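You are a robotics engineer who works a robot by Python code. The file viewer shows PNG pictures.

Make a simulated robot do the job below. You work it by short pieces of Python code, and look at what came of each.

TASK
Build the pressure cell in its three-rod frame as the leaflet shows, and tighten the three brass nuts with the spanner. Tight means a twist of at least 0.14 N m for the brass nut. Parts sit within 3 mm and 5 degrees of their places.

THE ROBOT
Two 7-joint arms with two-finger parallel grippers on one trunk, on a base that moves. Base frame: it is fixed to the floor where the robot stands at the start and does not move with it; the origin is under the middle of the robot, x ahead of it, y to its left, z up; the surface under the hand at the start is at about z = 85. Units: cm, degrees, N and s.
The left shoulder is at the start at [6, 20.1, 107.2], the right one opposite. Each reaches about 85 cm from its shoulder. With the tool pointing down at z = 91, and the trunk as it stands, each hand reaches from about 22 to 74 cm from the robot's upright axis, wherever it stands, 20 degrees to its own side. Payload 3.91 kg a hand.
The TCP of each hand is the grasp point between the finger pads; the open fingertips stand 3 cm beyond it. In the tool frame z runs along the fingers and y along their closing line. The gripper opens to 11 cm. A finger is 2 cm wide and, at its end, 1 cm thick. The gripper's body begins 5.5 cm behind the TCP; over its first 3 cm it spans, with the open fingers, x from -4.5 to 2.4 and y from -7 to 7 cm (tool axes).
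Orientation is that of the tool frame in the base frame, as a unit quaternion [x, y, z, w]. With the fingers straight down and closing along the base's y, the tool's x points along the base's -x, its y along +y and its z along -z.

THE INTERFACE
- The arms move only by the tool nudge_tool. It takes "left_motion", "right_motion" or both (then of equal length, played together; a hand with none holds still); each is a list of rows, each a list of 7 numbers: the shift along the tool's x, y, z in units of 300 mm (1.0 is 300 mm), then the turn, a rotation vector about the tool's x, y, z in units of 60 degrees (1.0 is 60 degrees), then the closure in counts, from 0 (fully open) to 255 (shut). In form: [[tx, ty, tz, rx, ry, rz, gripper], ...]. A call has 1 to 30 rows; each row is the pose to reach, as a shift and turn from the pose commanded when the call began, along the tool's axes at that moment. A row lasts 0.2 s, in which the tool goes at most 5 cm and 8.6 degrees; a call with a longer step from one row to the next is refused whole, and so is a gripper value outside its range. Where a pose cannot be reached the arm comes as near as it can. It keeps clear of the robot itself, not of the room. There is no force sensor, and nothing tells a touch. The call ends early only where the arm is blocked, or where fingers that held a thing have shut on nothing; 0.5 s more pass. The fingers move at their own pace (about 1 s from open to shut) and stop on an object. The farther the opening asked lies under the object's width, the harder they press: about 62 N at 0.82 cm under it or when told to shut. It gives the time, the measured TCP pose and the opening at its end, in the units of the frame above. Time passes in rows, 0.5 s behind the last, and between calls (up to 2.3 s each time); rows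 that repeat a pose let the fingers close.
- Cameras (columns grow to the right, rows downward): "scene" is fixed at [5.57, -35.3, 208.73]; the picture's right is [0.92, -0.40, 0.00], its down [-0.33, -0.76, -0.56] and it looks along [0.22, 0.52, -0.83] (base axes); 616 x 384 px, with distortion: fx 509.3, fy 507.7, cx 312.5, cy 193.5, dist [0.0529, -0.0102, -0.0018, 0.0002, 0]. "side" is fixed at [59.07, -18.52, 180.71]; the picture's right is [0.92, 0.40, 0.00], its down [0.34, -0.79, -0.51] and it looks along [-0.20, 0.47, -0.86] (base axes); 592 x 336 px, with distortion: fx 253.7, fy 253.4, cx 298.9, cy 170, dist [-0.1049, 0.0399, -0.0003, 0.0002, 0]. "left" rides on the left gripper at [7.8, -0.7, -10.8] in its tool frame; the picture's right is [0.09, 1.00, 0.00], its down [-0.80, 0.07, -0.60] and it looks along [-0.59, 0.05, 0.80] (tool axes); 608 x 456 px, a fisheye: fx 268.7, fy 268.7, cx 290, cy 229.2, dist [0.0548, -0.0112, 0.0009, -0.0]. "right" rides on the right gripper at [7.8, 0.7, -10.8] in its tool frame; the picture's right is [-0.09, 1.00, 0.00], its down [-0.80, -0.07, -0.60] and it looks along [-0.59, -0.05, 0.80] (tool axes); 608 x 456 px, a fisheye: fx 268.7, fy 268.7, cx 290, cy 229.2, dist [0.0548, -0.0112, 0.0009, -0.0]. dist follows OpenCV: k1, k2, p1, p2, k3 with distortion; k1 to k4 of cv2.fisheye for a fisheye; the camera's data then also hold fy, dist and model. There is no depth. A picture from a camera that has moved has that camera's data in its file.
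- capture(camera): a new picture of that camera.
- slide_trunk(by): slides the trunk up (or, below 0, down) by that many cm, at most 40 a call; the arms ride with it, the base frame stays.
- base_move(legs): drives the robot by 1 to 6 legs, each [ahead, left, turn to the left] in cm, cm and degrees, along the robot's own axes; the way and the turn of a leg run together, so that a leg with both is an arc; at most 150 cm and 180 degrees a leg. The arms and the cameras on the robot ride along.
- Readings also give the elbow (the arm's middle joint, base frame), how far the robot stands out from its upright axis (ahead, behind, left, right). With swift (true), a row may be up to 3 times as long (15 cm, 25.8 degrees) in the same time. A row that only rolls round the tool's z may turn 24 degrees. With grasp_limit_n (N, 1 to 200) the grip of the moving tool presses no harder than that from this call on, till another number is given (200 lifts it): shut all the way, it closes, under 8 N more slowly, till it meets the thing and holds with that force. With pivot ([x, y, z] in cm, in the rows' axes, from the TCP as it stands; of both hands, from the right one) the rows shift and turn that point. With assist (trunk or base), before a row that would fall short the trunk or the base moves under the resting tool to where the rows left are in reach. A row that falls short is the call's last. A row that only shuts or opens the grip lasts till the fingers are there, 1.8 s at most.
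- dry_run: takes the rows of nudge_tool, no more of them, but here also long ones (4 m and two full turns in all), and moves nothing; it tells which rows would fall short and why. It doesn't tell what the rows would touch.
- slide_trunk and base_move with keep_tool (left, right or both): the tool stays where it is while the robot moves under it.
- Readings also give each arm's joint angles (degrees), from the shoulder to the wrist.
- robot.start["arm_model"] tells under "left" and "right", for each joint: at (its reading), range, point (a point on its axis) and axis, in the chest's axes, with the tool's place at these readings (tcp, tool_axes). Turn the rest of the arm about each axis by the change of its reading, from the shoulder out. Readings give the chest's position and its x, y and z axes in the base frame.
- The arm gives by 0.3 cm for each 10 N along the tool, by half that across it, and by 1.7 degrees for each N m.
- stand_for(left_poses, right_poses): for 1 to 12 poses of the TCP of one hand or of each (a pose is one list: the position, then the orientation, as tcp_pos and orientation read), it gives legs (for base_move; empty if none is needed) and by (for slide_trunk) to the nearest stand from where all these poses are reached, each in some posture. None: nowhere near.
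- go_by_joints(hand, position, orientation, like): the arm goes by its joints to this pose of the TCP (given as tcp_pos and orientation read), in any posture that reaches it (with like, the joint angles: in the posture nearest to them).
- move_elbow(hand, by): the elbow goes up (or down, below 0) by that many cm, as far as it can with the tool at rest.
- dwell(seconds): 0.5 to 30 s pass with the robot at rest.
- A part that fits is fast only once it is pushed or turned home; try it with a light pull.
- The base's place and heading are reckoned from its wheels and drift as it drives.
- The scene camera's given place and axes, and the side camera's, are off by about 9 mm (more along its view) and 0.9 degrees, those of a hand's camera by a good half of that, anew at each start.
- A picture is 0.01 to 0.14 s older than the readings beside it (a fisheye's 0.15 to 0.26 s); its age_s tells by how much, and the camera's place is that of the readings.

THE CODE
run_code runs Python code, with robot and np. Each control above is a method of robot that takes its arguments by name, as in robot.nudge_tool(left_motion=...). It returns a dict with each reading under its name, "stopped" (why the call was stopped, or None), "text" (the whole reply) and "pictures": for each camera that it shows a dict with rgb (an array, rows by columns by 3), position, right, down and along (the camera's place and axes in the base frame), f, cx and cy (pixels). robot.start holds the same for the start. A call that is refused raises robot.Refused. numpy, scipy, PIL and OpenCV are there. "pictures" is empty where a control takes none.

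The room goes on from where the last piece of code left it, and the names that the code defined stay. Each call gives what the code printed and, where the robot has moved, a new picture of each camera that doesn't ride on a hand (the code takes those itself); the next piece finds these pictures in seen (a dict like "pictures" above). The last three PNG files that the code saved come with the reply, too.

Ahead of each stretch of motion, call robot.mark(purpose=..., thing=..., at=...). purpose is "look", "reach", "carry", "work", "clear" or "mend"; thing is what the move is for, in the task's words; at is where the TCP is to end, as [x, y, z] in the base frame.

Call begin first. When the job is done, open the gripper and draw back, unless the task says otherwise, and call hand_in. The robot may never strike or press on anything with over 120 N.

Request:
begin()

```text
The code runs in /workdir/runs/start0.
time_s: 0.0
left_tcp_pos: [34.29, 46.45, 117.5]
left_orientation: [0.0, 1.0, -0.001, -0.001]
left_width: 11.01
left_joint angles: [23.7, 0.9, -2.8, 81.4, -17.8, 88.6, -27.5]
left_elbow: [6.71, 32.01, 138.72]
right_tcp_pos: [30.68, 4.2, 118.09]
right_orientation: [0.0, 1.0, -0.001, -0.001]
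right_width: 10.98
right_joint angles: [-52.3, 21.0, 2.1, 88.3, -12.3, 87.3, 56.8]
right_elbow: [13.37, -21.82, 140.04]
trunk travel left (down, up): [-51.6, 7.4]
robot x, y, heading: [-0.08, -0.24, -0.1]
stands out: [39.3, 28.7, 53.5, 29.7]
chest position: [0.1, 0.15, 107.17]
chest axes: [[1.0, 0.0, -0.0011], [0.0, 1.0, -0.001], [0.0011, 0.001, 1.0]]
at 0 s; pictures: scene, side
```

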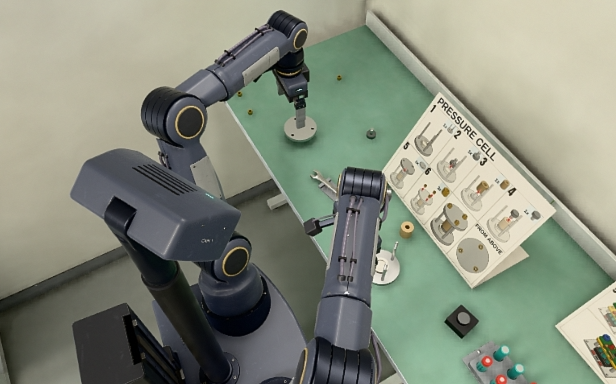

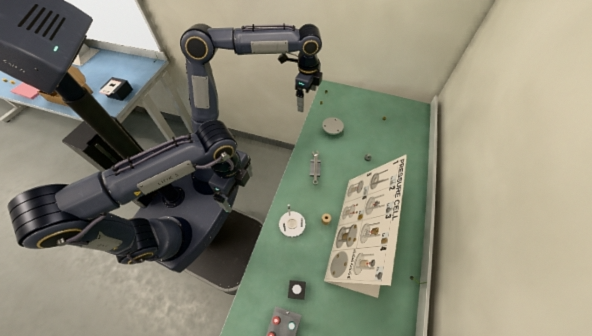

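```python
from PIL import Image
import cv2
print(robot.start.keys())
P={}
for c in ['scene','side','left','right']:
    r=robot.capture(camera=c)
    P[c]=r['pictures'][c]
    print(c,{k:v for k,v in P[c].items() if k!='rgb'})
def sv(p,name,box=None,s=2):
    a=p['rgb'] if isinstance(p,dict) else p
    a=np.asarray(a).astype(np.uint8)
    if box: a=a[box[1]:box[3],box[0]:box[2]]
    a=cv2.resize(a,None,fx=s,fy=s,interpolation=cv2.INTER_CUBIC)
    Image.fromarray(a).save(name)
sv(P['left'],'l.png');sv(P['right'],'r.png');sv(P['scene'],'s.png',(370,80,570,300),5)
print(robot.start['arm_model'])
```

```text
dict_keys(['stopped', 'text', 'time_s', 'left_tcp_pos', 'left_orientation', 'left_width', 'left_joint angles', 'left_elbow', 'right_tcp_pos', 'right_orientation', 'right_width', 'right_joint angles', 'right_elbow', 'trunk travel left (down, up)', 'robot x, y, heading', 'stands out', 'chest position', 'chest axes', 'pictures', 'arm_model'])
scene {'position': array([  5.57, -35.3 , 208.73]), 'right': array([ 0.9173, -0.3982,  0.    ]), 'down': array([-0.3287, -0.7572, -0.5645]), 'along': array([ 0.2248,  0.5178, -0.8254]), 'f': 509.3, 'cx': 312.5, 'cy': 193.5, 'fy': 507.7, 'dist': array([ 0.0529, -0.0102, -0.0018,  0.0002,  0.    ]), 'model': 'radial', 'age_s': 0.025}
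side {'position': array([ 59.07, -18.52, 180.71]), 'right': array([0.9171, 0.3986, 0.    ]), 'down': array([ 0.343 , -0.7892, -0.5094]), 'along': array([-0.2031,  0.4672, -0.8605]), 'f': 253.7, 'cx': 298.9, 'cy': 170.0, 'fy': 253.4, 'dist': array([-0.1049,  0.0399, -0.0003,  0.0002,  0.    ]), 'model': 'radial', 'age_s': 0.029}
left {'position': array([ 26.54,  45.86, 128.31]), 'right': array([-0.0882,  0.9961, -0.0024]), 'down': array([0.8028, 0.0726, 0.5917]), 'along': array([ 0.5896,  0.0503, -0.8061]), 'f': 268.7, 'cx': 290.0, 'cy': 229.2, 'fy': 268.7, 'dist': array([ 0.0548, -0.0112,  0.0009, -0.    ]), 'model': 'fisheye', 'age_s': 0.19}
right {'position': array([ 22.93,   4.79, 129.01]), 'right': array([ 0.0883,  0.9961, -0.0017]), 'down': array([ 0.8008, -0.07  ,  0.5948]), 'along': array([ 0.5924, -0.0539, -0.8039]), 'f': 268.7, 'cx': 290.0, 'cy': 229.2, 'fy': 268.7, 'dist': array([ 0.0548, -0.0112,  0.0009, -0.    ]), 'model': 'fisheye', 'age_s': 0.166}
{'left': {'at': [23.67, 0.86, -2.83, 81.35, -17.84, 88.61, -27.51], 'range': [[-129.0, 129.0], [-84.0, 118.0], [-147.0, 147.0], [2.0, 152.0], [-164.0, 164.0], [-115.0, 115.0], [-172.0, 172.0]], 'point': [[5.9, 14.53, -15.08], [5.88, 20.03, 0.05], [6.01, 23.56, 9.56], [6.31, 31.78, 31.74], [15.17, 36.39, 31.51], [33.98, 46.19, 31.03], [33.99, 46.2, 24.03]], 'axis': [[-0.001, 0.342, 0.9397], [-0.4012, 0.8606, -0.3136], [-0.0127, -0.3476, -0.9376], [-0.446, 0.8412, -0.3058], [-0.8867, -0.4618, 0.0228], [-0.4619, 0.8869, 0.0005], [-0.0011, -0.0011, 1.0]], 'slides': [False, False, False, False, False, False, False], 'tcp': [34.0, 46.21, 10.53], 'tool_axes': [[-1.0, 0.0, -0.0011], [0.0, 1.0, 0.0011], [0.0011, 0.0011, -1.0]]}, 'right': {'at': [-52.31, 21.02, 2.13, 88.31, -12.28, 87.29, 56.8], 'range': [[-129.0, 129.0],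 [-84.0, 118.0], [-147.0, 147.0], [2.0, 152.0], [-164.0, 164.0], [-115.0, 115.0], [-172.0, 172.0]], 'point': [[5.9, -14.71, -15.1], [5.88, -20.25, 0.01], [8.1, -20.8, 9.89], [13.26, -22.09, 32.94], [18.73, -13.74, 32.49], [30.34, 3.99, 31.52], [30.34, 4.0, 24.52]], 'axis': [[0.001, 0.3438, -0.939], [-0.7915, 0.5741, 0.2094], [0.2183, -0.0544, 0.9744], [-0.8122, 0.5434, 0.2123], [0.5473, 0.8357, -0.0456], [-0.8366, 0.5478, -0.0003], [0.0011, 0.0012, -1.0]], 'slides': [False, False, False, False, False, False, False], 'tcp': [30.36, 4.01, 11.02], 'tool_axes': [[-1.0, 0.0004, -0.0011], [0.0004, 1.0, 0.0012], [0.0011, 0.0012, -1.0]]}}
at 0 s; pictures: l.png, r.png, s.png
```

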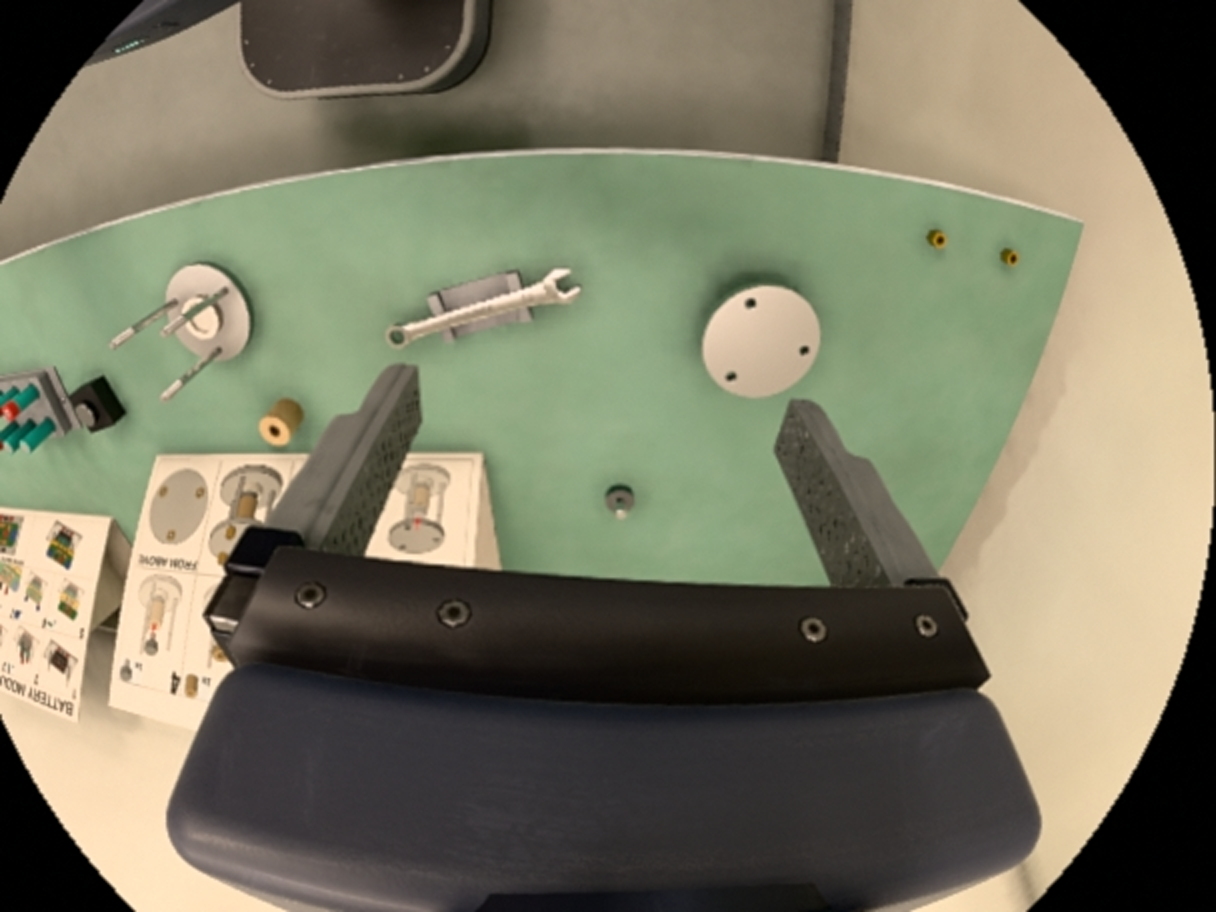

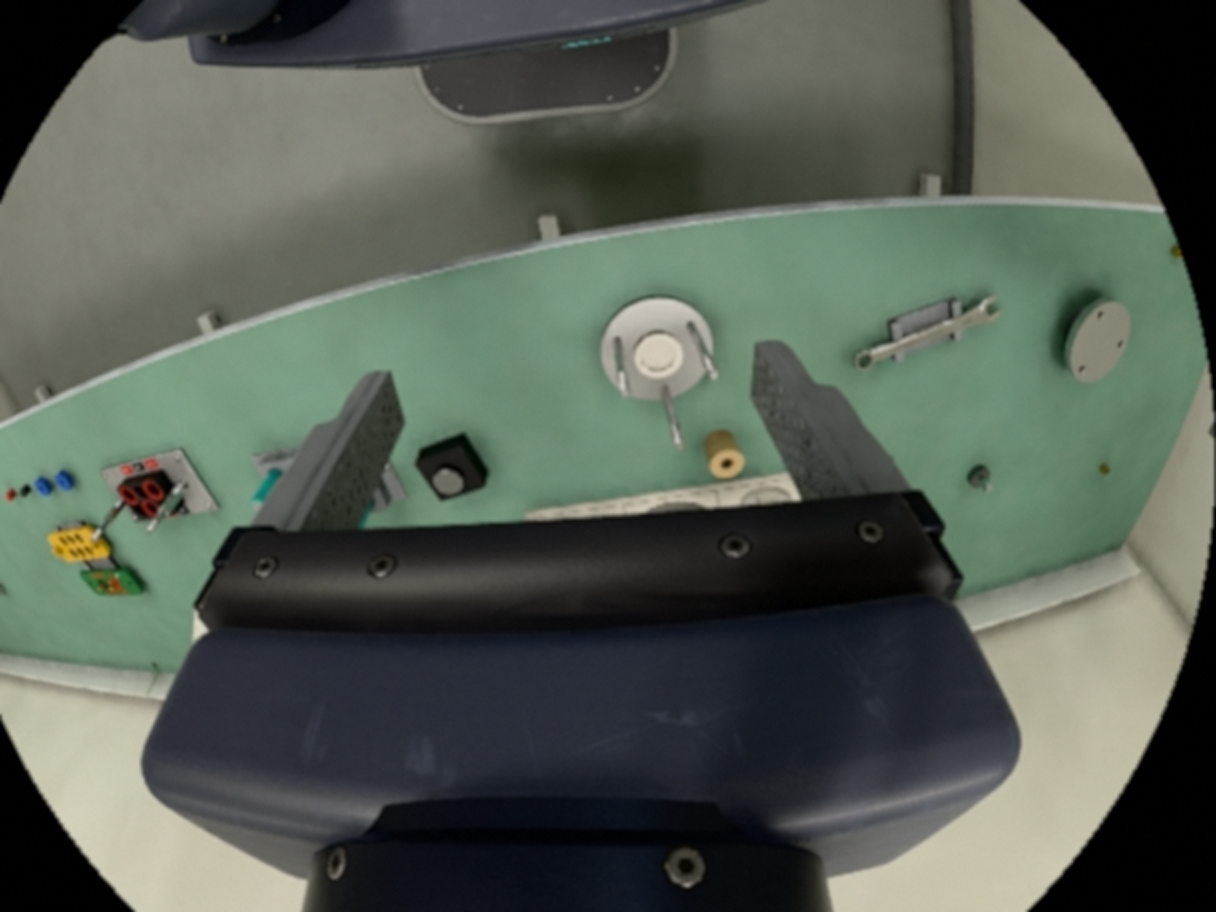

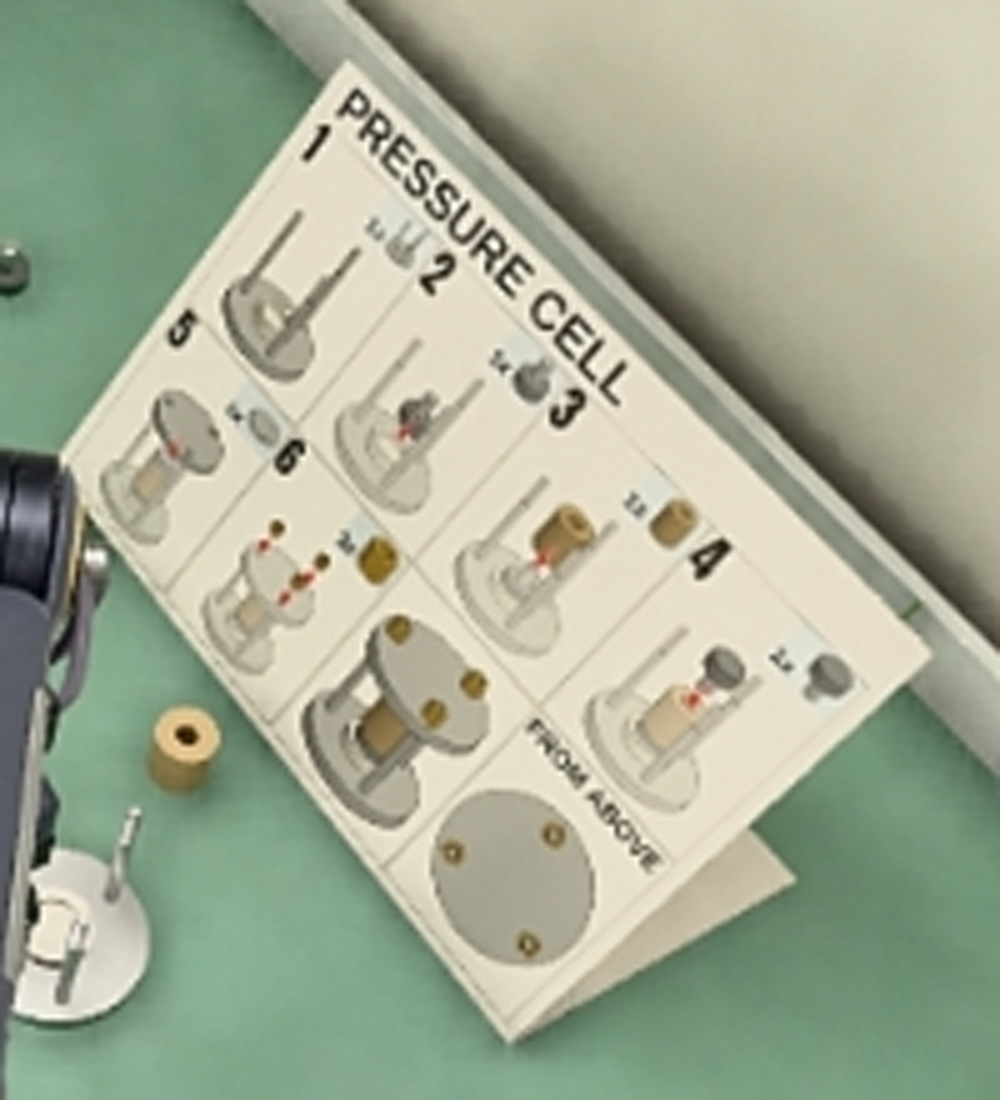

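```python
from scipy.spatial.transform import Rotation as R
from scipy.optimize import least_squares
def Kof(p): return np.array([[p['f'],0,p['cx']],[0,p.get('fy',p['f']),p['cy']],[0,0,1.]])
def Rof(p): return np.array([p['right'],p['down'],p['along']])
def proj(p,X):
    X=np.atleast_2d(np.asarray(X,float)); c=(X-p['position'])@Rof(p).T
    d=p['dist']
    if p['model']=='fisheye':
        r=np.hypot(c[:,0],c[:,1]); th=np.arctan2(r,c[:,2])
        td=th*(1+d[0]*th**2+d[1]*th**4+d[2]*th**6+d[3]*th**8)
        s=td/np.maximum(r,1e-9); x=c[:,0]*s;y=c[:,1]*s
    else:
        a=c[:,0]/c[:,2];b=c[:,1]/c[:,2];r2=a*a+b*b
        k=1+d[0]*r2+d[1]*r2**2+d[4]*r2**3
        x=a*k+2*d[2]*a*b+d[3]*(r2+2*a*a); y=b*k+d[2]*(r2+2*b*b)+2*d[3]*a*b
    return np.stack([x*p['f']+p['cx'],y*p['fy']+p['cy']],1)
def ray(p,uv):
    uv=np.atleast_2d(np.asarray(uv,float)); d=p['dist']
    if p['model']=='fisheye':
        x=(uv[:,0]-p['cx'])/p['f'];y=(uv[:,1]-p['cy'])/p['fy'];td=np.hypot(x,y);th=td.copy()
        for i in range(20):
            th=th-(th*(1+d[0]*th**2+d[1]*th**4+d[2]*th**6+d[3]*th**8)-td)/(1+3*d[0]*th**2+5*d[1]*th**4+7*d[2]*th**6+9*d[3]*th**8)
        s=np.sin(th)/np.maximum(td,1e-9); c=np.stack([x*s,y*s,np.cos(th)],1)
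    else:
        n=cv2.undistortPoints(uv[:,None,:],Kof(p),np.array(d))[:,0]; c=np.c_[n,np.ones(len(n))]; c/=np.linalg.norm(c,axis=1)[:,None]
    return c@Rof(p)
def onz(p,uv,z):
    r=ray(p,uv); t=(z-p['position'][2])/r[:,2]; return np.squeeze(p['position']+r*t[:,None])
def tri(obs):
    A=np.zeros((3,3));b=np.zeros(3)
    for p,uv in obs:
        r=ray(p,uv)[0];M=np.eye(3)-np.outer(r,r);A+=M;b+=M@p['position']
    X=np.linalg.solve(A,b)
    return X.round(2),[ (proj(p,X)[0]-uv).round(1).tolist() for p,uv in obs]
def crop(p,box,s=6,step=10,grid=True,pts=None):
    a=np.asarray(p['rgb'] if isinstance(p,dict) else p).astype(np.uint8)
    x0,y0,x1,y1=box
    a=cv2.resize(a[y0:y1,x0:x1],None,fx=s,fy=s,interpolation=cv2.INTER_CUBIC).copy()
    if grid:
        for x in range((x0+step-1)//step*step,x1,step):
            X=int((x-x0+.5)*s); cv2.line(a,(X,0),(X,8),(255,255,0),1); cv2.putText(a,str(x),(X-12,20),0,.38,(255,255,0),1)
        for y in range((y0+step-1)//step*step,y1,step):
            Y=int((y-y0+.5)*s); cv2.line(a,(0,Y),(8,Y),(255,255,0),1); cv2.putText(a,str(y),(9,Y+4),0,.38,(255,255,0),1)
    if pts is not None:
        for u,v in pts:
            cv2.circle(a,(int((u-x0+.5)*s),int((v-y0+.5)*s)),1,(255,0,0),-1)
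    return a
def tile(ims,name,n=2):
    h=max(i.shape[0] for i in ims);w=max(i.shape[1] for i in ims)
    rows=(len(ims)+n-1)//n; o=np.zeros((rows*h,n*w,3),np.uint8)
    for k,i in enumerate(ims): o[k//n*h:k//n*h+i.shape[0],k%n*w:k%n*w+i.shape[1]]=i
    Image.fromarray(o).save(name)
tile([crop(P['left'],(40,120,160,230),5),crop(P['right'],(280,135,400,245),5),crop(P['scene'],(340,200,460,310),5),crop(P['side'],(265,190,345,263),7)],'a.png')
tile([crop(P['left'],(180,110,300,220),5),crop(P['right'],(410,120,530,230),5),crop(P['scene'],(280,150,360,223),7),crop(P['side'],(290,130,370,203),7)],'b.png')
tile([crop(P['left'],(330,100,530,270),3),crop(P['right'],(478,110,608,260),4),crop(P['scene'],(220,50,400,160),4),crop(P['side'],(310,80,400,170),6)],'c.png')
```

```text
at 0 s; pictures: a.png, b.png, c.png
```

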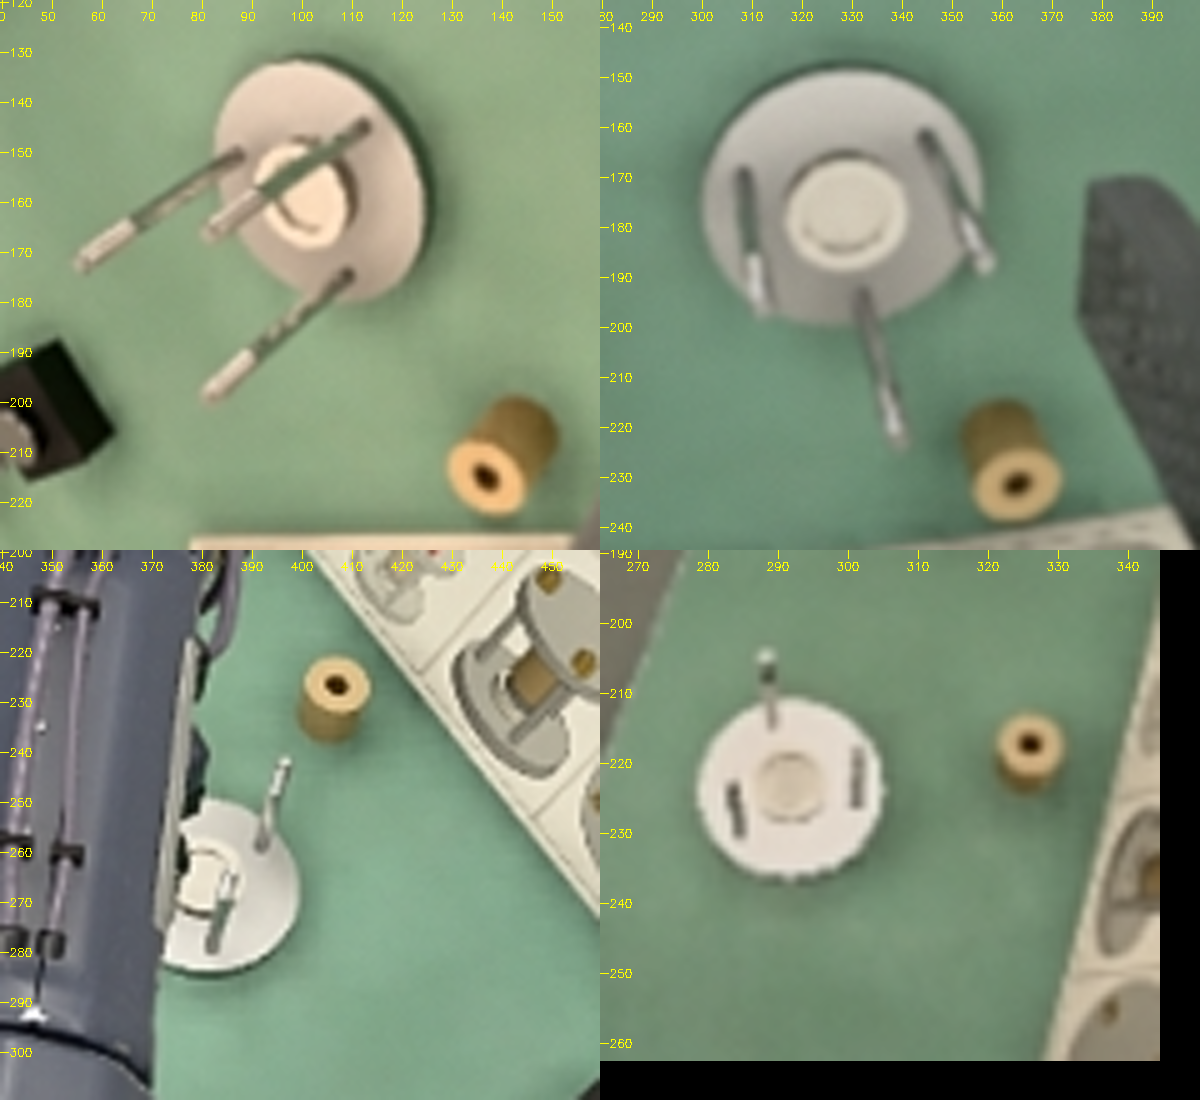

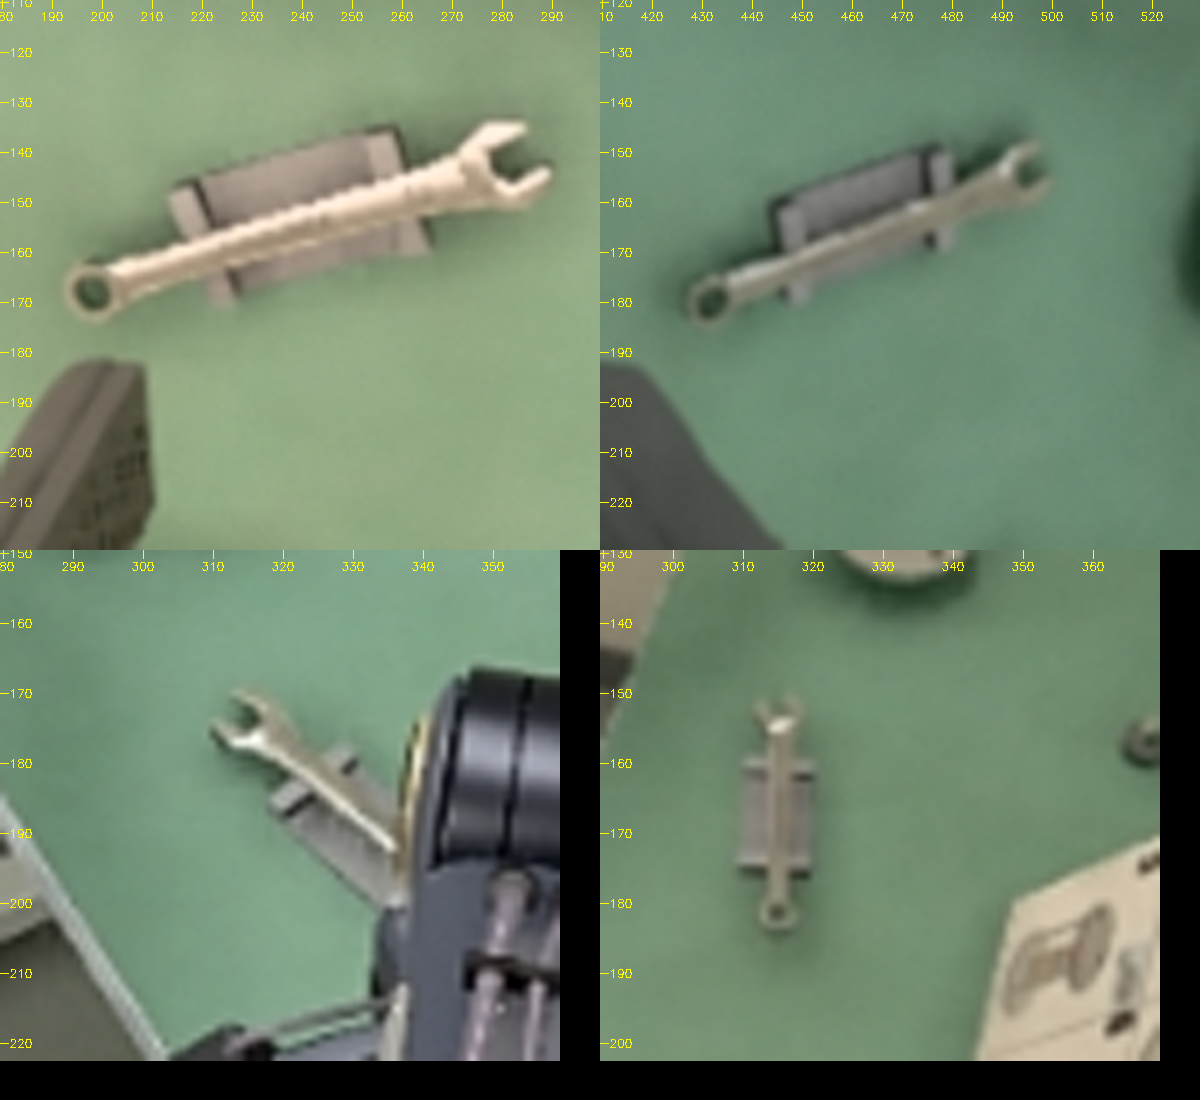

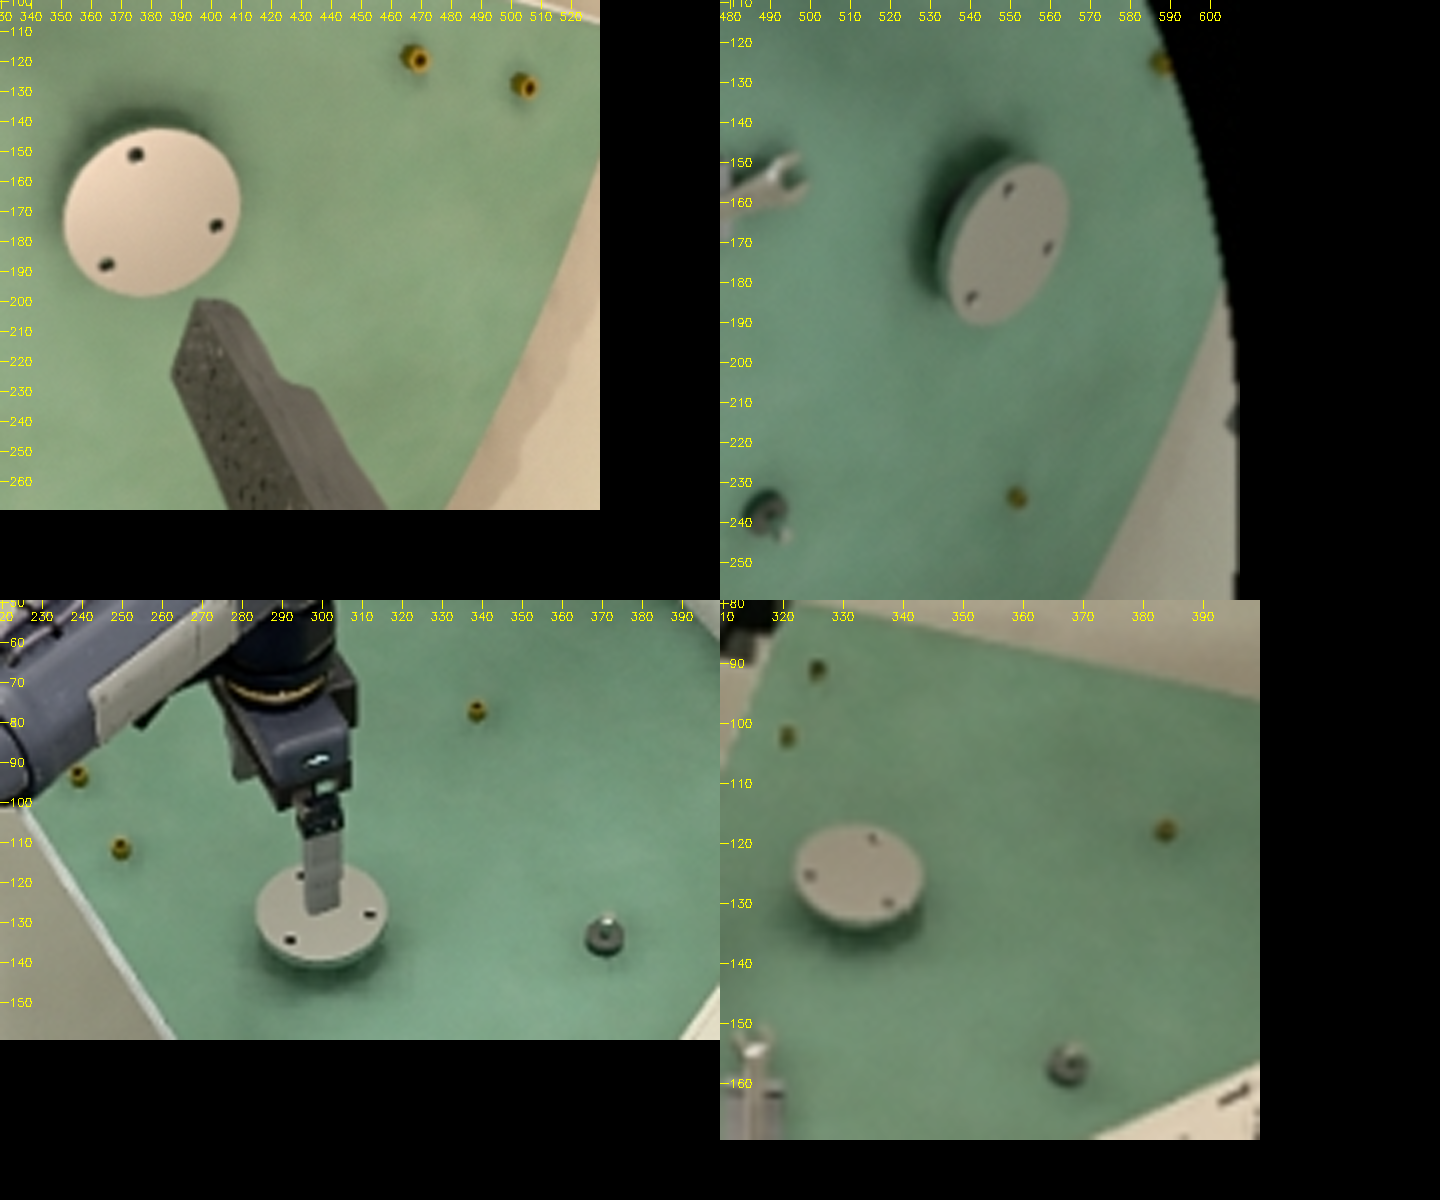

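```python
obs0={
'cell':dict(left=(136.8,215),right=(363,231.3),scene=(406.8,226.7),side=(325.9,217.3)),
'hA':dict(left=(374.8,151),right=(549.5,156.5),scene=(292,134.5),side=(324.5,125.4)),
'hB':dict(left=(401.7,174.8),right=(559.5,171.5),scene=(294.7,118.3),side=(335,119.3)),
'hC':dict(left=(365.2,187.8),right=(540.3,183.8),scene=(312,128),side=(337.6,130)),
'N1':dict(left=(469.5,119.5),scene=(249.7,110.7),side=(320.8,101.7)),
'N2':dict(left=(506,128.7),scene=(239.2,92.6),side=(325.9,90.6)),
'N3':dict(right=(552.3,234.3),scene=(338.8,76.2),side=(384,117.3)),
'ring':dict(left=(198.2,167.7),right=(431.5,179.5),side=(314.8,181.3)),
'R1t':dict(left=(56,172.5),right=(312,196.5)),
'R2t':dict(left=(81.5,166.5),right=(356.5,187.5),side=(288.2,204.8)),
'R3t':dict(left=(81.5,198.5),right=(339.5,222.5),scene=(396.5,242)),
'R1b':dict(left=(87.5,150.5),right=(308.3,169.5),scene=(382,279),side=(284.4,230)),
'R2b':dict(left=(112.5,145),right=(344.7,161.8),side=(289.2,214.3)),
'R3b':dict(left=(109,174.7),right=(332,193.5),scene=(392,258.5),side=(301.3,226)),
}
for k,o in obs0.items(): print(k,tri([(P[c],uv) for c,uv in o.items()]))
tile([crop(P['left'],(290,230,330,270),12),crop(P['right'],(470,220,510,260),12),crop(P['scene'],(350,115,390,155),12),crop(P['side'],(350,137,390,177),12)],'a.png')
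tile([crop(P['left'],(25,180,70,225),12),crop(P['right'],(203,210,248,255),12),crop(P['scene'],(438,298,483,343),12),crop(P['side'],(275,267,320,312),12)],'b.png')
sv(P['left']['rgb'][::-1,::-1],'c.png',(340,80,570,240),5)
```

```text
cell (array([55.74, 17.49, 88.17]), [[-1.9, 2.3], [6.4, 3.5], [-1.9, 9.4], [2.4, -1.7]])
hA (array([39.47, 60.28, 88.31]), [[-1.1, 1.3], [5.7, 3.4], [-2.2, 8.5], [2.6, -1.2]])
hB (array([42.88, 66.13, 88.24]), [[-0.8, 0.7], [5.4, 2.8], [-1.8, 8.5], [2.8, -1.2]])
hC (array([46.18, 60.23, 88.27]), [[-0.9, 1.1], [5.4, 3.1], [-2.0, 8.6], [2.8, -1.3]])
N1 (array([31.41, 74.45, 89.65]), [[-2.8, 3.6], [-0.7, 5.7], [1.2, -3.6]])
N2 (array([30.96, 82.86, 89.9 ]), [[-1.5, 3.7], [-0.3, 5.9], [1.0, -3.4]])
N3 (array([65.14, 80.74, 84.91]), [[4.5, 2.5], [-1.8, 8.4], [3.2, -0.9]])
ring (array([45.59, 30.73, 85.22]), [[-2.2, -2.3], [2.7, -0.5], [1.2, 0.8]])
R1t (array([43.22,  6.27, 93.68]), [[0.0, -0.4], [-0.0, 0.5]])
R2t (array([41.58, 13.16, 94.38]), [[-2.4, -2.0], [2.0, -0.9], [1.4, 0.6]])
R3t (array([48.32, 11.83, 95.29]), [[-0.4, 4.3], [9.6, 5.3], [-2.3, 8.4]])
R1b (array([42.85,  7.34, 86.16]), [[-3.5, 2.7], [6.8, 3.9], [-2.7, 9.7], [2.6, -2.2]])
R2b (array([41.59, 13.17, 84.53]), [[-2.0, -1.9], [1.9, -0.6], [1.2, 0.6]])
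R3b (array([48.11, 11.45, 86.03]), [[-2.7, 2.5], [6.2, 4.0], [-2.4, 9.9], [2.5, -2.3]])
at 0 s; pictures: a.png, b.png, c.png
```

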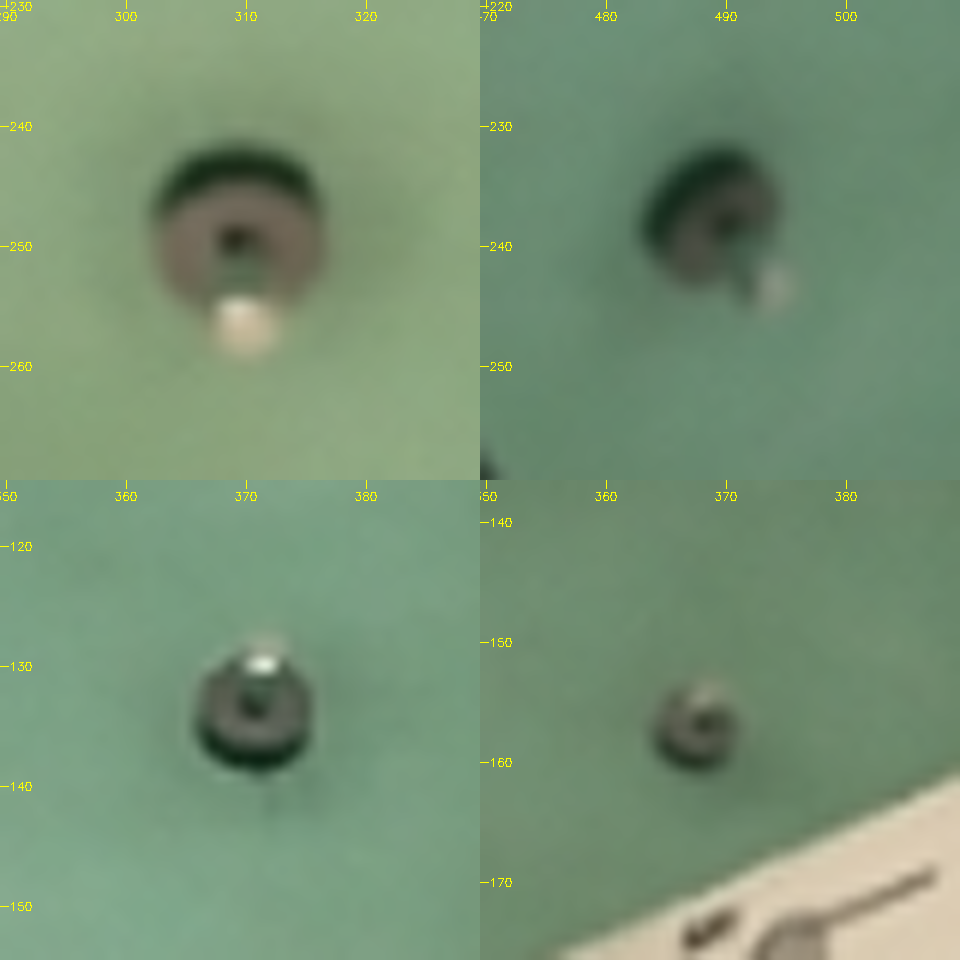

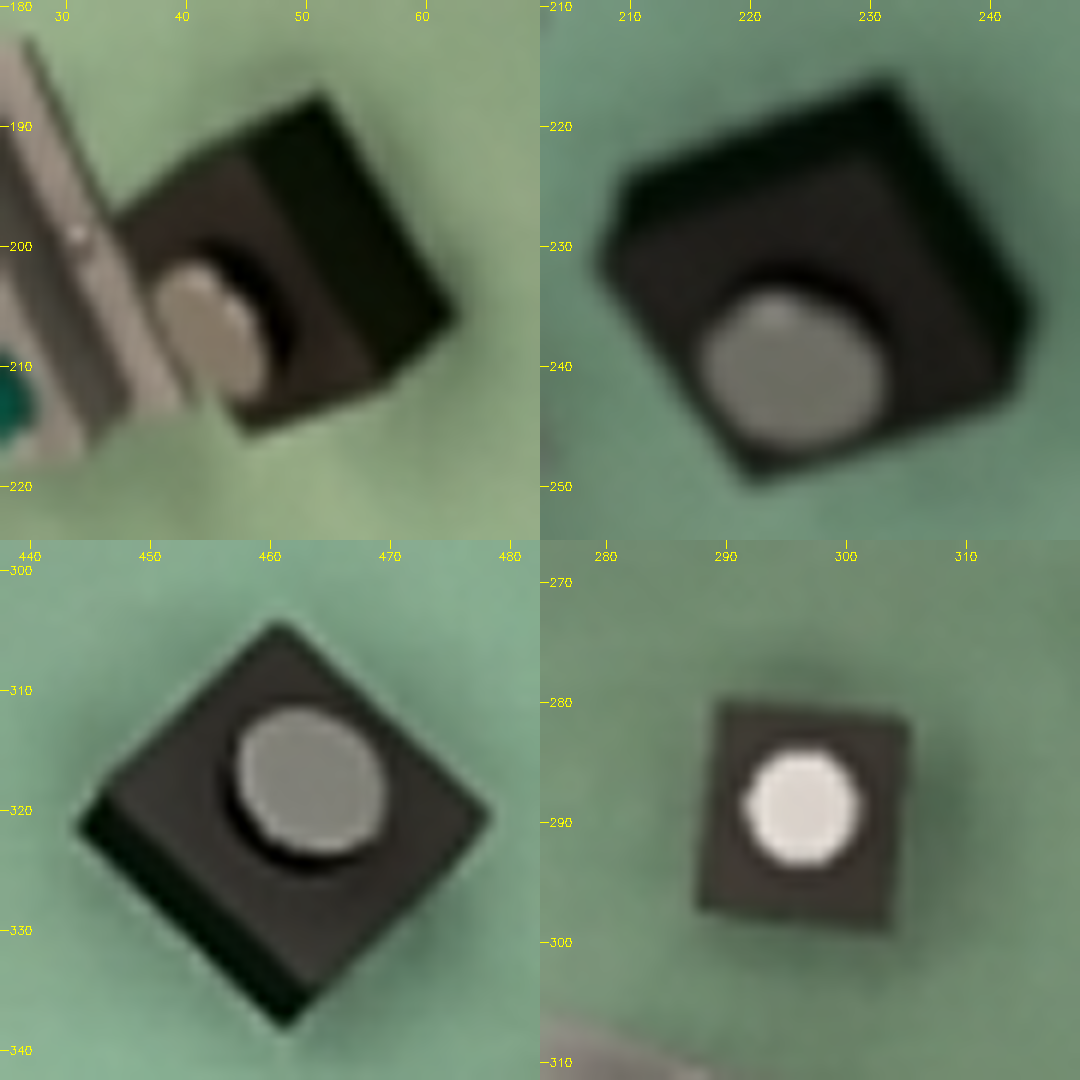

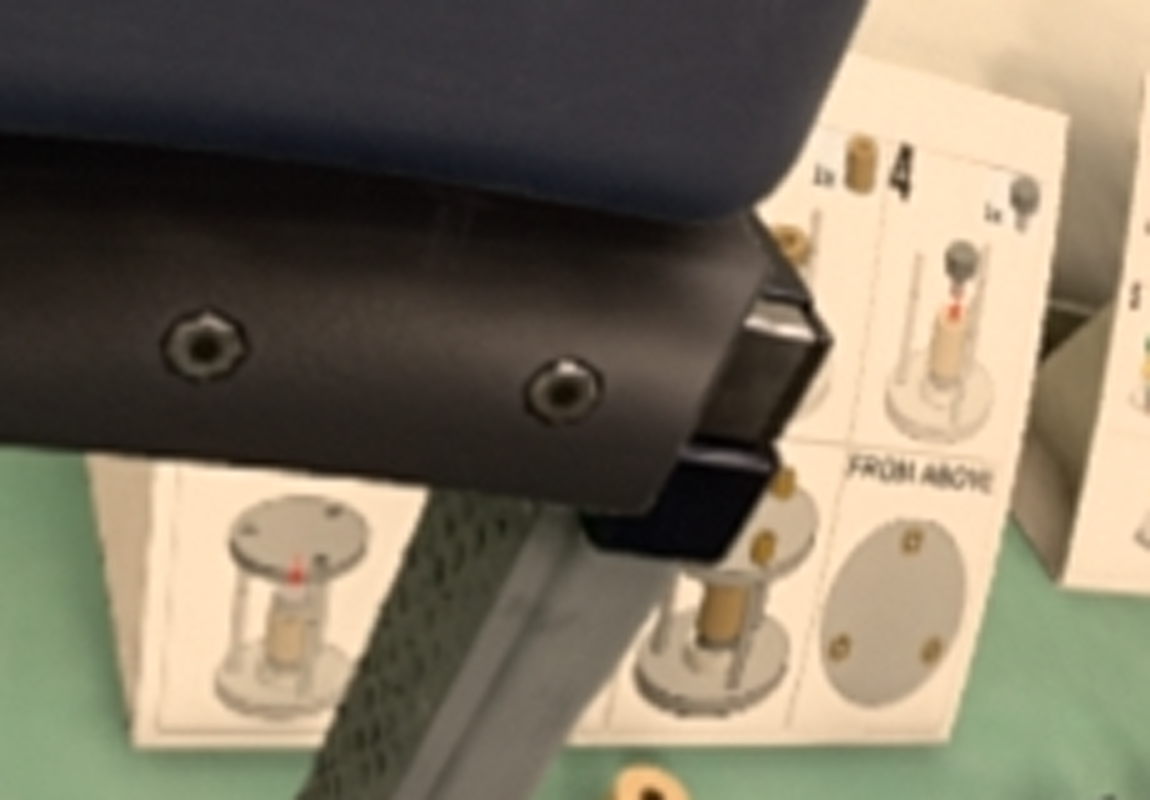

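```python
obs0['LPtop']=dict(left=(310,257),right=(494,243.5),scene=(371.5,128.8),side=(368.8,154.3))
obs0['UPtop']=dict(left=(42.4,207),right=(223.6,240.2),scene=(463.4,317.6),side=(296.3,288.7))
obs0['blkA']=dict(left=(51.5,187),right=(231.8,215.3),scene=(443.7,321.3))
obs0['blkB']=dict(right=(207,231.3),scene=(463.5,334.8),side=(287.4,297.4))
obs0['blkC']=dict(left=(45.3,216.2),right=(220,250.6),scene=(478.7,320.6),side=(303.8,299.3))
def pert(p,d):
    q=dict(p); M=Rof(p); M2=R.from_rotvec(np.radians(d[3:6])).as_matrix().T@M
    q['right'],q['down'],q['along']=M2; q['position']=p['position']+d[:3]@M; return q
cams=['left','right','scene','side'];keys=list(obs0)
X0=np.array([tri([(P[c],uv) for c,uv in obs0[k].items()])[0] for k in keys])
def res(x):
    D=x[:24].reshape(4,6);X=x[24:].reshape(-1,3);Q={c:pert(P[c],D[i]) for i,c in enumerate(cams)}
    r=[]
    for k,Xk in zip(keys,X):
        for c,uv in obs0[k].items(): r+=list((proj(Q[c],Xk)[0]-uv)/0.35)
    for i,c in enumerate(cams):
        s=0.55 if i<2 else 1
        r+=list(D[i,:3]/(np.array([.5,.5,.8])*s))+list(D[i,3:]/(0.55*s))
    z={k:Xk[2] for k,Xk in zip(keys,X)}
    for g in (['hA','hB','hC'],['N1','N2','N3'],['R1t','R2t','R3t'],['R1b','R2b','R3b']):
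        r+=[(z[g[0]]-z[g[1]])/.03,(z[g[0]]-z[g[2]])/.03]
    r.append((z['N1']-z['blkA']-1.2)/.3)
    return np.array(r)
s=least_squares(res,np.r_[np.zeros(24),X0.ravel()],loss='soft_l1')
D=s.x[:24].reshape(4,6);print(D.round(2), np.sqrt(np.mean(s.fun**2)))
W0=dict(zip(keys,s.x[24:].reshape(-1,3)))
for k in keys: print(k,W0[k].round(2))
Q={c:pert(P[c],D[i]) for i,c in enumerate(cams)}
zt=W0['blkA'][2]
print('table corner',onz(Q['left'],(541,111),zt),'edge',onz(Q['left'],(300,75),zt),onz(Q['right'],(300,116),zt),'end',onz(Q['left'],(474,280),zt))
print('wall foot',onz(Q['left'],(413,70),0),onz(Q['left'],(416,10),0),onz(Q['right'],(477,60),0))
print('leaflet', [tri([(Q['scene'],a),(Q['side'],b)]) for a,b in [((439.5,92.5),(406.5,153.5)),((555.5,210.5),(391,286)),((471.5,288),(324.5,280)),((382.5,169),(349,179.5))]])
R0=R.from_quat([0,1,0,0])
def ori(yaw): return R.from_euler('z',yaw,degrees=True)*R0
def pose(x,y,z,yaw=0): return [x,y,z]+list(ori(yaw).as_quat())
r=robot.stand_for(left_poses=[pose(*W0['N3'][:2],88.2,20),pose(*W0['N3'][:2],95,20),pose(*W0['N2'][:2],88.2),pose(44.5,10.5,103,-45),pose(44.5,10.5,90,-45),pose(43,6.5,102,-45),pose(48.5,11.5,102,-45)],right_poses=[pose(*W0['UPtop'][:2],90),pose(44.5,10.5,103),pose(55.7,17.5,90)])
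print(r)
```

```text
[[-0.09 -0.14  0.05 -0.04 -0.52 -0.36]
 [ 0.33  0.26 -0.28 -0.08  0.59  0.15]
 [-0.26  0.43 -1.02 -1.   -0.24  0.34]
 [ 0.23  0.42  0.73  0.43  0.26  0.12]] 0.4973306663353576
cell [55.47 17.2  87.93]
hA [39.1  59.74 88.42]
hB [42.51 65.46 88.42]
hC [45.76 59.66 88.42]
N1 [31.11 76.94 85.52]
N2 [30.65 86.   85.52]
N3 [64.34 79.47 85.52]
ring [45.61 30.85 86.18]
R1t [42.76  6.96 95.06]
R2t [41.71 13.55 95.07]
R3t [47.82 11.17 95.05]
R1b [42.64  7.05 85.59]
R2b [41.64 13.57 85.58]
R3b [47.87 11.2  85.59]
LPtop [62.83 52.52 87.63]
UPtop [ 55.26 -10.68  87.92]
blkA [51.76 -8.83 84.41]
blkB [ 53.53 -14.11  86.75]
blkC [ 58.79 -12.58  86.84]
table corner [24.66182445 95.08879278 84.41299465] edge [29.3975972  46.95875714 84.41299465] [33.24212706  6.26873897 84.41299465] end [ 71.04712769 100.53073854  84.41299465]
wall foot [ 23.90227108 100.92221046   0.        ] [-4.3177265  97.04416434  0.        ] [ 22.17919995 100.13198671   0.        ]
leaflet [(array([ 73.57,  39.29, 111.49]), [[-0.0, -1.2], [-0.5, 0.7]]), (array([ 78.42,  -2.49, 110.46]), [[0.5, 0.3], [-0.1, -0.5]]), (array([63.11, -3.87, 84.35]), [[-0.3, -0.6], [-0.2, 0.4]]), (array([58.56, 36.91, 87.84]), [[0.4, 0.7], [0.1, -0.6]])]
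{'stopped': None, 'text': 'legs: [[7.5, 30.0, 0.0]]\nby: 0.0', 'legs': [[7.5, 30.0, 0.0]], 'by': 0.0, 'pictures': {}}
at 0 s; pictures: scene, side
```

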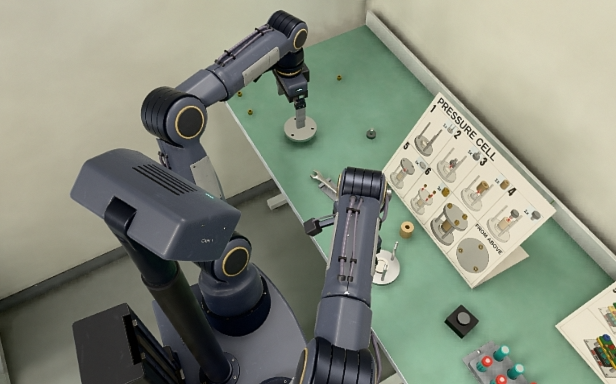

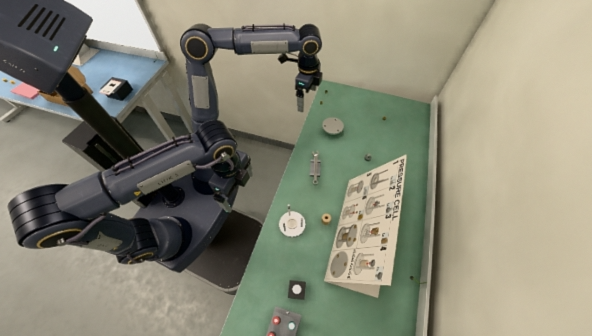

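```python
print('feet',onz(Q['right'],(465,88),3),onz(Q['right'],(273,108),3),onz(Q['scene'],(270,202),3))
print('base front', tri([(Q['right'],(245,60)),(Q['side'],(186,272))]))
for z in (15,20,25,30): print(z,onz(Q['right'],[(245,61),(312,55),(337,30),(209,35)],z).round(1).tolist(),onz(Q['left'],[(150,48),(205,45),(238,15),(120,15)],z).round(1).tolist())
AM=robot.start['arm_model']
def fk(h,q):
    m=AM[h];Rm=np.eye(3);t=np.zeros(3);pts=[]
    for i in range(7):
        a=np.array(m['axis'][i]);a/=np.linalg.norm(a);p=np.array(m['point'][i])
        pts.append(Rm@p+t)
        Ri=R.from_rotvec(a*np.radians(q[i]-m['at'][i])).as_matrix()
        t=t+Rm@(p-Ri@p);Rm=Rm@Ri
    return Rm@np.array(m['tcp'])+t, Rm@np.array(m['tool_axes']).T, np.array(pts)
def ik(h,pos,rot,base=(0,0,107.17),q0=None):
    m=AM[h];q0=np.array(m['at'] if q0 is None else q0,float);rg=np.array(m['range'])
    def f(q):
        p,M,_=fk(h,q); return np.r_[p+base-np.array(pos),30*(R.from_matrix(M)*rot.inv()).as_rotvec(),0.002*(q-q0)*np.array([1,1,1,1,1,1,.1])]
    s=least_squares(f,q0,bounds=(rg[:,0]+2,rg[:,1]-2)); return s.x.round(0),np.linalg.norm(s.fun[:6]).round(2),(fk(h,s.x)[2][3]+base).round(0)
for base in [(0,34,107.17),(0,38,107.17),(3,34,107.17)]:
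    print(base)
    for h,n,p,y in [('left','N3',(64.3,79.5,87.6),20),('left','N2',(30.6,86,87.6),45),('left','LP',(62.8,52.5,89.5),0),('left','F',(44,10.6,91),-50),('left','R1',(42.7,7,98),-50),('left','R3',(47.8,11.2,98),-50),('right','UP',(55.3,-10.7,90),0),('right','F',(44,10.6,91),0),('right','cell',(55.5,17.2,89),0),('right','plate',(42.5,61.6,90),30),('right','span',(43,37,88),20)]:
        print(' ',h,n,*ik(h,p,ori(y),np.array(base)))
```

```text
feet [37.29505209 92.258523    3.        ] [46.8589512  -3.71055558  3.        ] [37.51226018 92.80187972  3.        ]
base front (array([ 20.64, -11.39,  87.03]), [[-68.3, -3.8], [22.7, -22.1]])
15 [[23.8, -11.8, 15.0], [24.0, 14.6, 15.0], [14.3, 24.9, 15.0], [10.9, -24.6, 15.0]] [[23.1, -13.8, 15.0], [23.4, 10.5, 15.0], [11.5, 23.2, 15.0], [6.8, -28.1, 15.0]]
20 [[23.8, -11.1, 20.0], [24.0, 14.2, 20.0], [14.7, 24.0, 20.0], [11.5, -23.3, 20.0]] [[23.3, -11.1, 20.0], [23.6, 12.1, 20.0], [12.1, 24.2, 20.0], [7.7, -24.8, 20.0]]
25 [[23.8, -10.3, 25.0], [24.0, 13.7, 25.0], [15.1, 23.2, 25.0], [12.0, -22.0, 25.0]] [[23.4, -8.5, 25.0], [23.7, 13.6, 25.0], [12.8, 25.2, 25.0], [8.6, -21.6, 25.0]]
30 [[23.7, -9.6, 30.0], [23.9, 13.3, 30.0], [15.5, 22.3, 30.0], [12.5, -20.7, 30.0]] [[23.6, -5.9, 30.0], [23.8, 15.2, 30.0], [13.5, 26.2, 30.0], [9.4, -18.3, 30.0]]
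(0, 34, 107.17)
  left N3 [ 22.  71.  -1.  23. -18.  80.  -0.] 0.0 [ 35.  69. 114.]
  left N2 [ 43.  25. -10. 103. -14.  38.   4.] 0.0 [ 16.  74. 133.]
  left LP [ -1.  61.   4.  57. -26.  65.  14.] 0.0 [ 35.  59. 123.]
  left F [-42.  76.  13.  54. -28.  69.  11.] 0.0 [ 30.  36. 123.]
  left R1 [-49.  76.  12.  42. -24.  81.  11.] 0.0 [ 28.  34. 123.]
  left R3 [-43.  75.  10.  41. -24.  81.   4.] 0.0 [ 30.  36. 123.]
  right UP [ 14.  49. -19.  64.  -4.  60. -24.] 0.0 [ 31.   0. 126.]
  right F [-14.  33. -21. 108. -14.  40.   7.] 0.0 [ 24.   8. 135.]
  right cell [-13.  52. -14.  80. -12.  51.  12.] 0.0 [ 32.  12. 129.]
  right plate [-51.  82.   1.  44. -14.  71.  28.] 0.0 [ 27.  37. 121.]
  right span [-35.  54.  -6.  95. -18.  43.  26.] 0.0 [ 28.  22. 131.]
(0, 38, 107.17)
  left N3 [ 19.  66.  -1.  34. -19.  74.   5.] 0.0 [ 35.  72. 117.]
  left N2 [ 39.  22.  -9. 110. -18.  34.  12.] 0.0 [ 16.  76. 134.]
  left LP [ -4.  62.   4.  57. -26.  66.  18.] 0.0 [ 36.  61. 123.]
  left F [-47.  83.  11.  40. -24.  75.  10.] 0.0 [ 29.  37. 120.]
  left R1 [-53.  86.   8.  21. -19.  90.   8.] 0.01 [ 26.  33. 119.]
  left R3 [-48.  85.   7.  22. -19.  90.   2.] 0.0 [ 29.  36. 119.]
  right UP [ 19.  51. -18.  57.  -4.  64. -28.] 0.0 [ 31.   2. 124.]
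  right F [-10.  32. -23. 106. -12.  41.  -1.] 0.0 [ 24.  11. 135.]
  right cell [-10.  50. -15.  80. -11.  51.   7.] 0.0 [ 31.  14. 129.]
  right plate [-49.  75.   0.  57. -15.  65.  27.] 0.0 [ 27.  38. 124.]
  right span [-32.  50.  -8. 100. -18.  41.  22.] 0.0 [ 28.  23. 132.]
(3, 34, 107.17)
  left N3 [ 23.  62.  -1.  40. -18.  71.   2.] 0.0 [ 36.  70. 118.]
  left N2 [ 45.  22. -11. 107. -13.  35.  -0.] 0.0 [ 18.  73. 134.]
  left LP [  0.  56.   5.  68. -28.  61.  17.] 0.0 [ 37.  61. 125.]
  left F [-43.  73.  14.  61. -29.  66.  16.] 0.0 [ 32.  37. 124.]
  left R1 [-49.  72.  14.  50. -25.  78.  15.] 0.0 [ 30.  35. 125.]
  left R3 [-43.  71.  13.  50. -25.  77.   9.] 0.0 [ 32.  37. 125.]
  right UP [ 13.  45. -21.  72.  -4.  56. -26.] 0.0 [ 32.   0. 128.]
  right F [-15.  30. -22. 114. -15.  38.   8.] 0.0 [ 25.   8. 136.]
  right cell [-15.  48. -15.  88. -13.  47.  13.] 0.0 [ 33.  12. 131.]
  right plate [-53.  79.   2.  51. -15.  67.  31.] 0.0 [ 29.  36. 123.]
  right span [-37.  52.  -6. 101. -19.  40.  30.] 0.0 [ 30.  22. 132.]
at 0 s; pictures: none, as the robot has not moved
```

```python
robot.mark(purpose='reach',thing='lower piston of the pressure cell',at=[62.8,52.5,89.5])
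r=robot.base_move(legs=[[3,34,0]])
print(r['text'])
PICS={}
def cap(c,name):
    r=robot.capture(camera=c);p=dict(r['pictures'][c]);p['cam']=c;p['rd']={k:v for k,v in r.items() if k not in('pictures','text')}
    PICS[name]=p;return p
for c in cams: cap(c,c+'1')
print(PICS['left1']['rd'])
print({k:v for k,v in PICS['left1'].items() if k not in('rgb','rd')})
sv(PICS['left1'],'l.png');sv(PICS['right1'],'r.png')
RD=r
```

```text
time_s: 2.6
left_tcp_pos: [37.17, 81.46, 117.36]
left_orientation: [0.001, 1.0, -0.002, 0.0]
left_width: 11.01
left_joint angles: [23.7, 0.9, -2.9, 81.3, -17.8, 88.7, -27.5]
left_elbow: [9.43, 66.68, 138.95]
right_tcp_pos: [33.4, 39.25, 117.96]
right_orientation: [0.002, 1.0, -0.002, -0.001]
right_width: 10.98
right_joint angles: [-52.3, 21.1, 2.1, 88.2, -12.3, 87.4, 56.8]
right_elbow: [16.33, 12.93, 139.84]
trunk travel left (down, up): [-51.6, 7.4]
robot x, y, heading: [2.83, 34.8, -0.3]
stands out: [39.4, 28.7, 53.5, 29.7]
chest position: [2.78, 35.14, 107.13]
chest axes: [[1.0, -0.0034, -0.0012], [0.0034, 1.0, -0.0012], [0.0012, 0.0012, 1.0]]
{'stopped': None, 'taken': ''}
{'position': array([ 29.49,  80.78, 128.14]), 'right': array([-0.085 ,  0.9964, -0.0025]), 'down': array([0.8025, 0.07  , 0.5925]), 'along': array([ 0.5906,  0.0484, -0.8055]), 'f': 268.7, 'cx': 290.0, 'cy': 229.2, 'fy': 268.7, 'dist': array([ 0.0548, -0.0112,  0.0009, -0.    ]), 'model': 'fisheye', 'age_s': 0.203, 'cam': 'left'}
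at 3 s; pictures: scene, side, l.png, r.png
```

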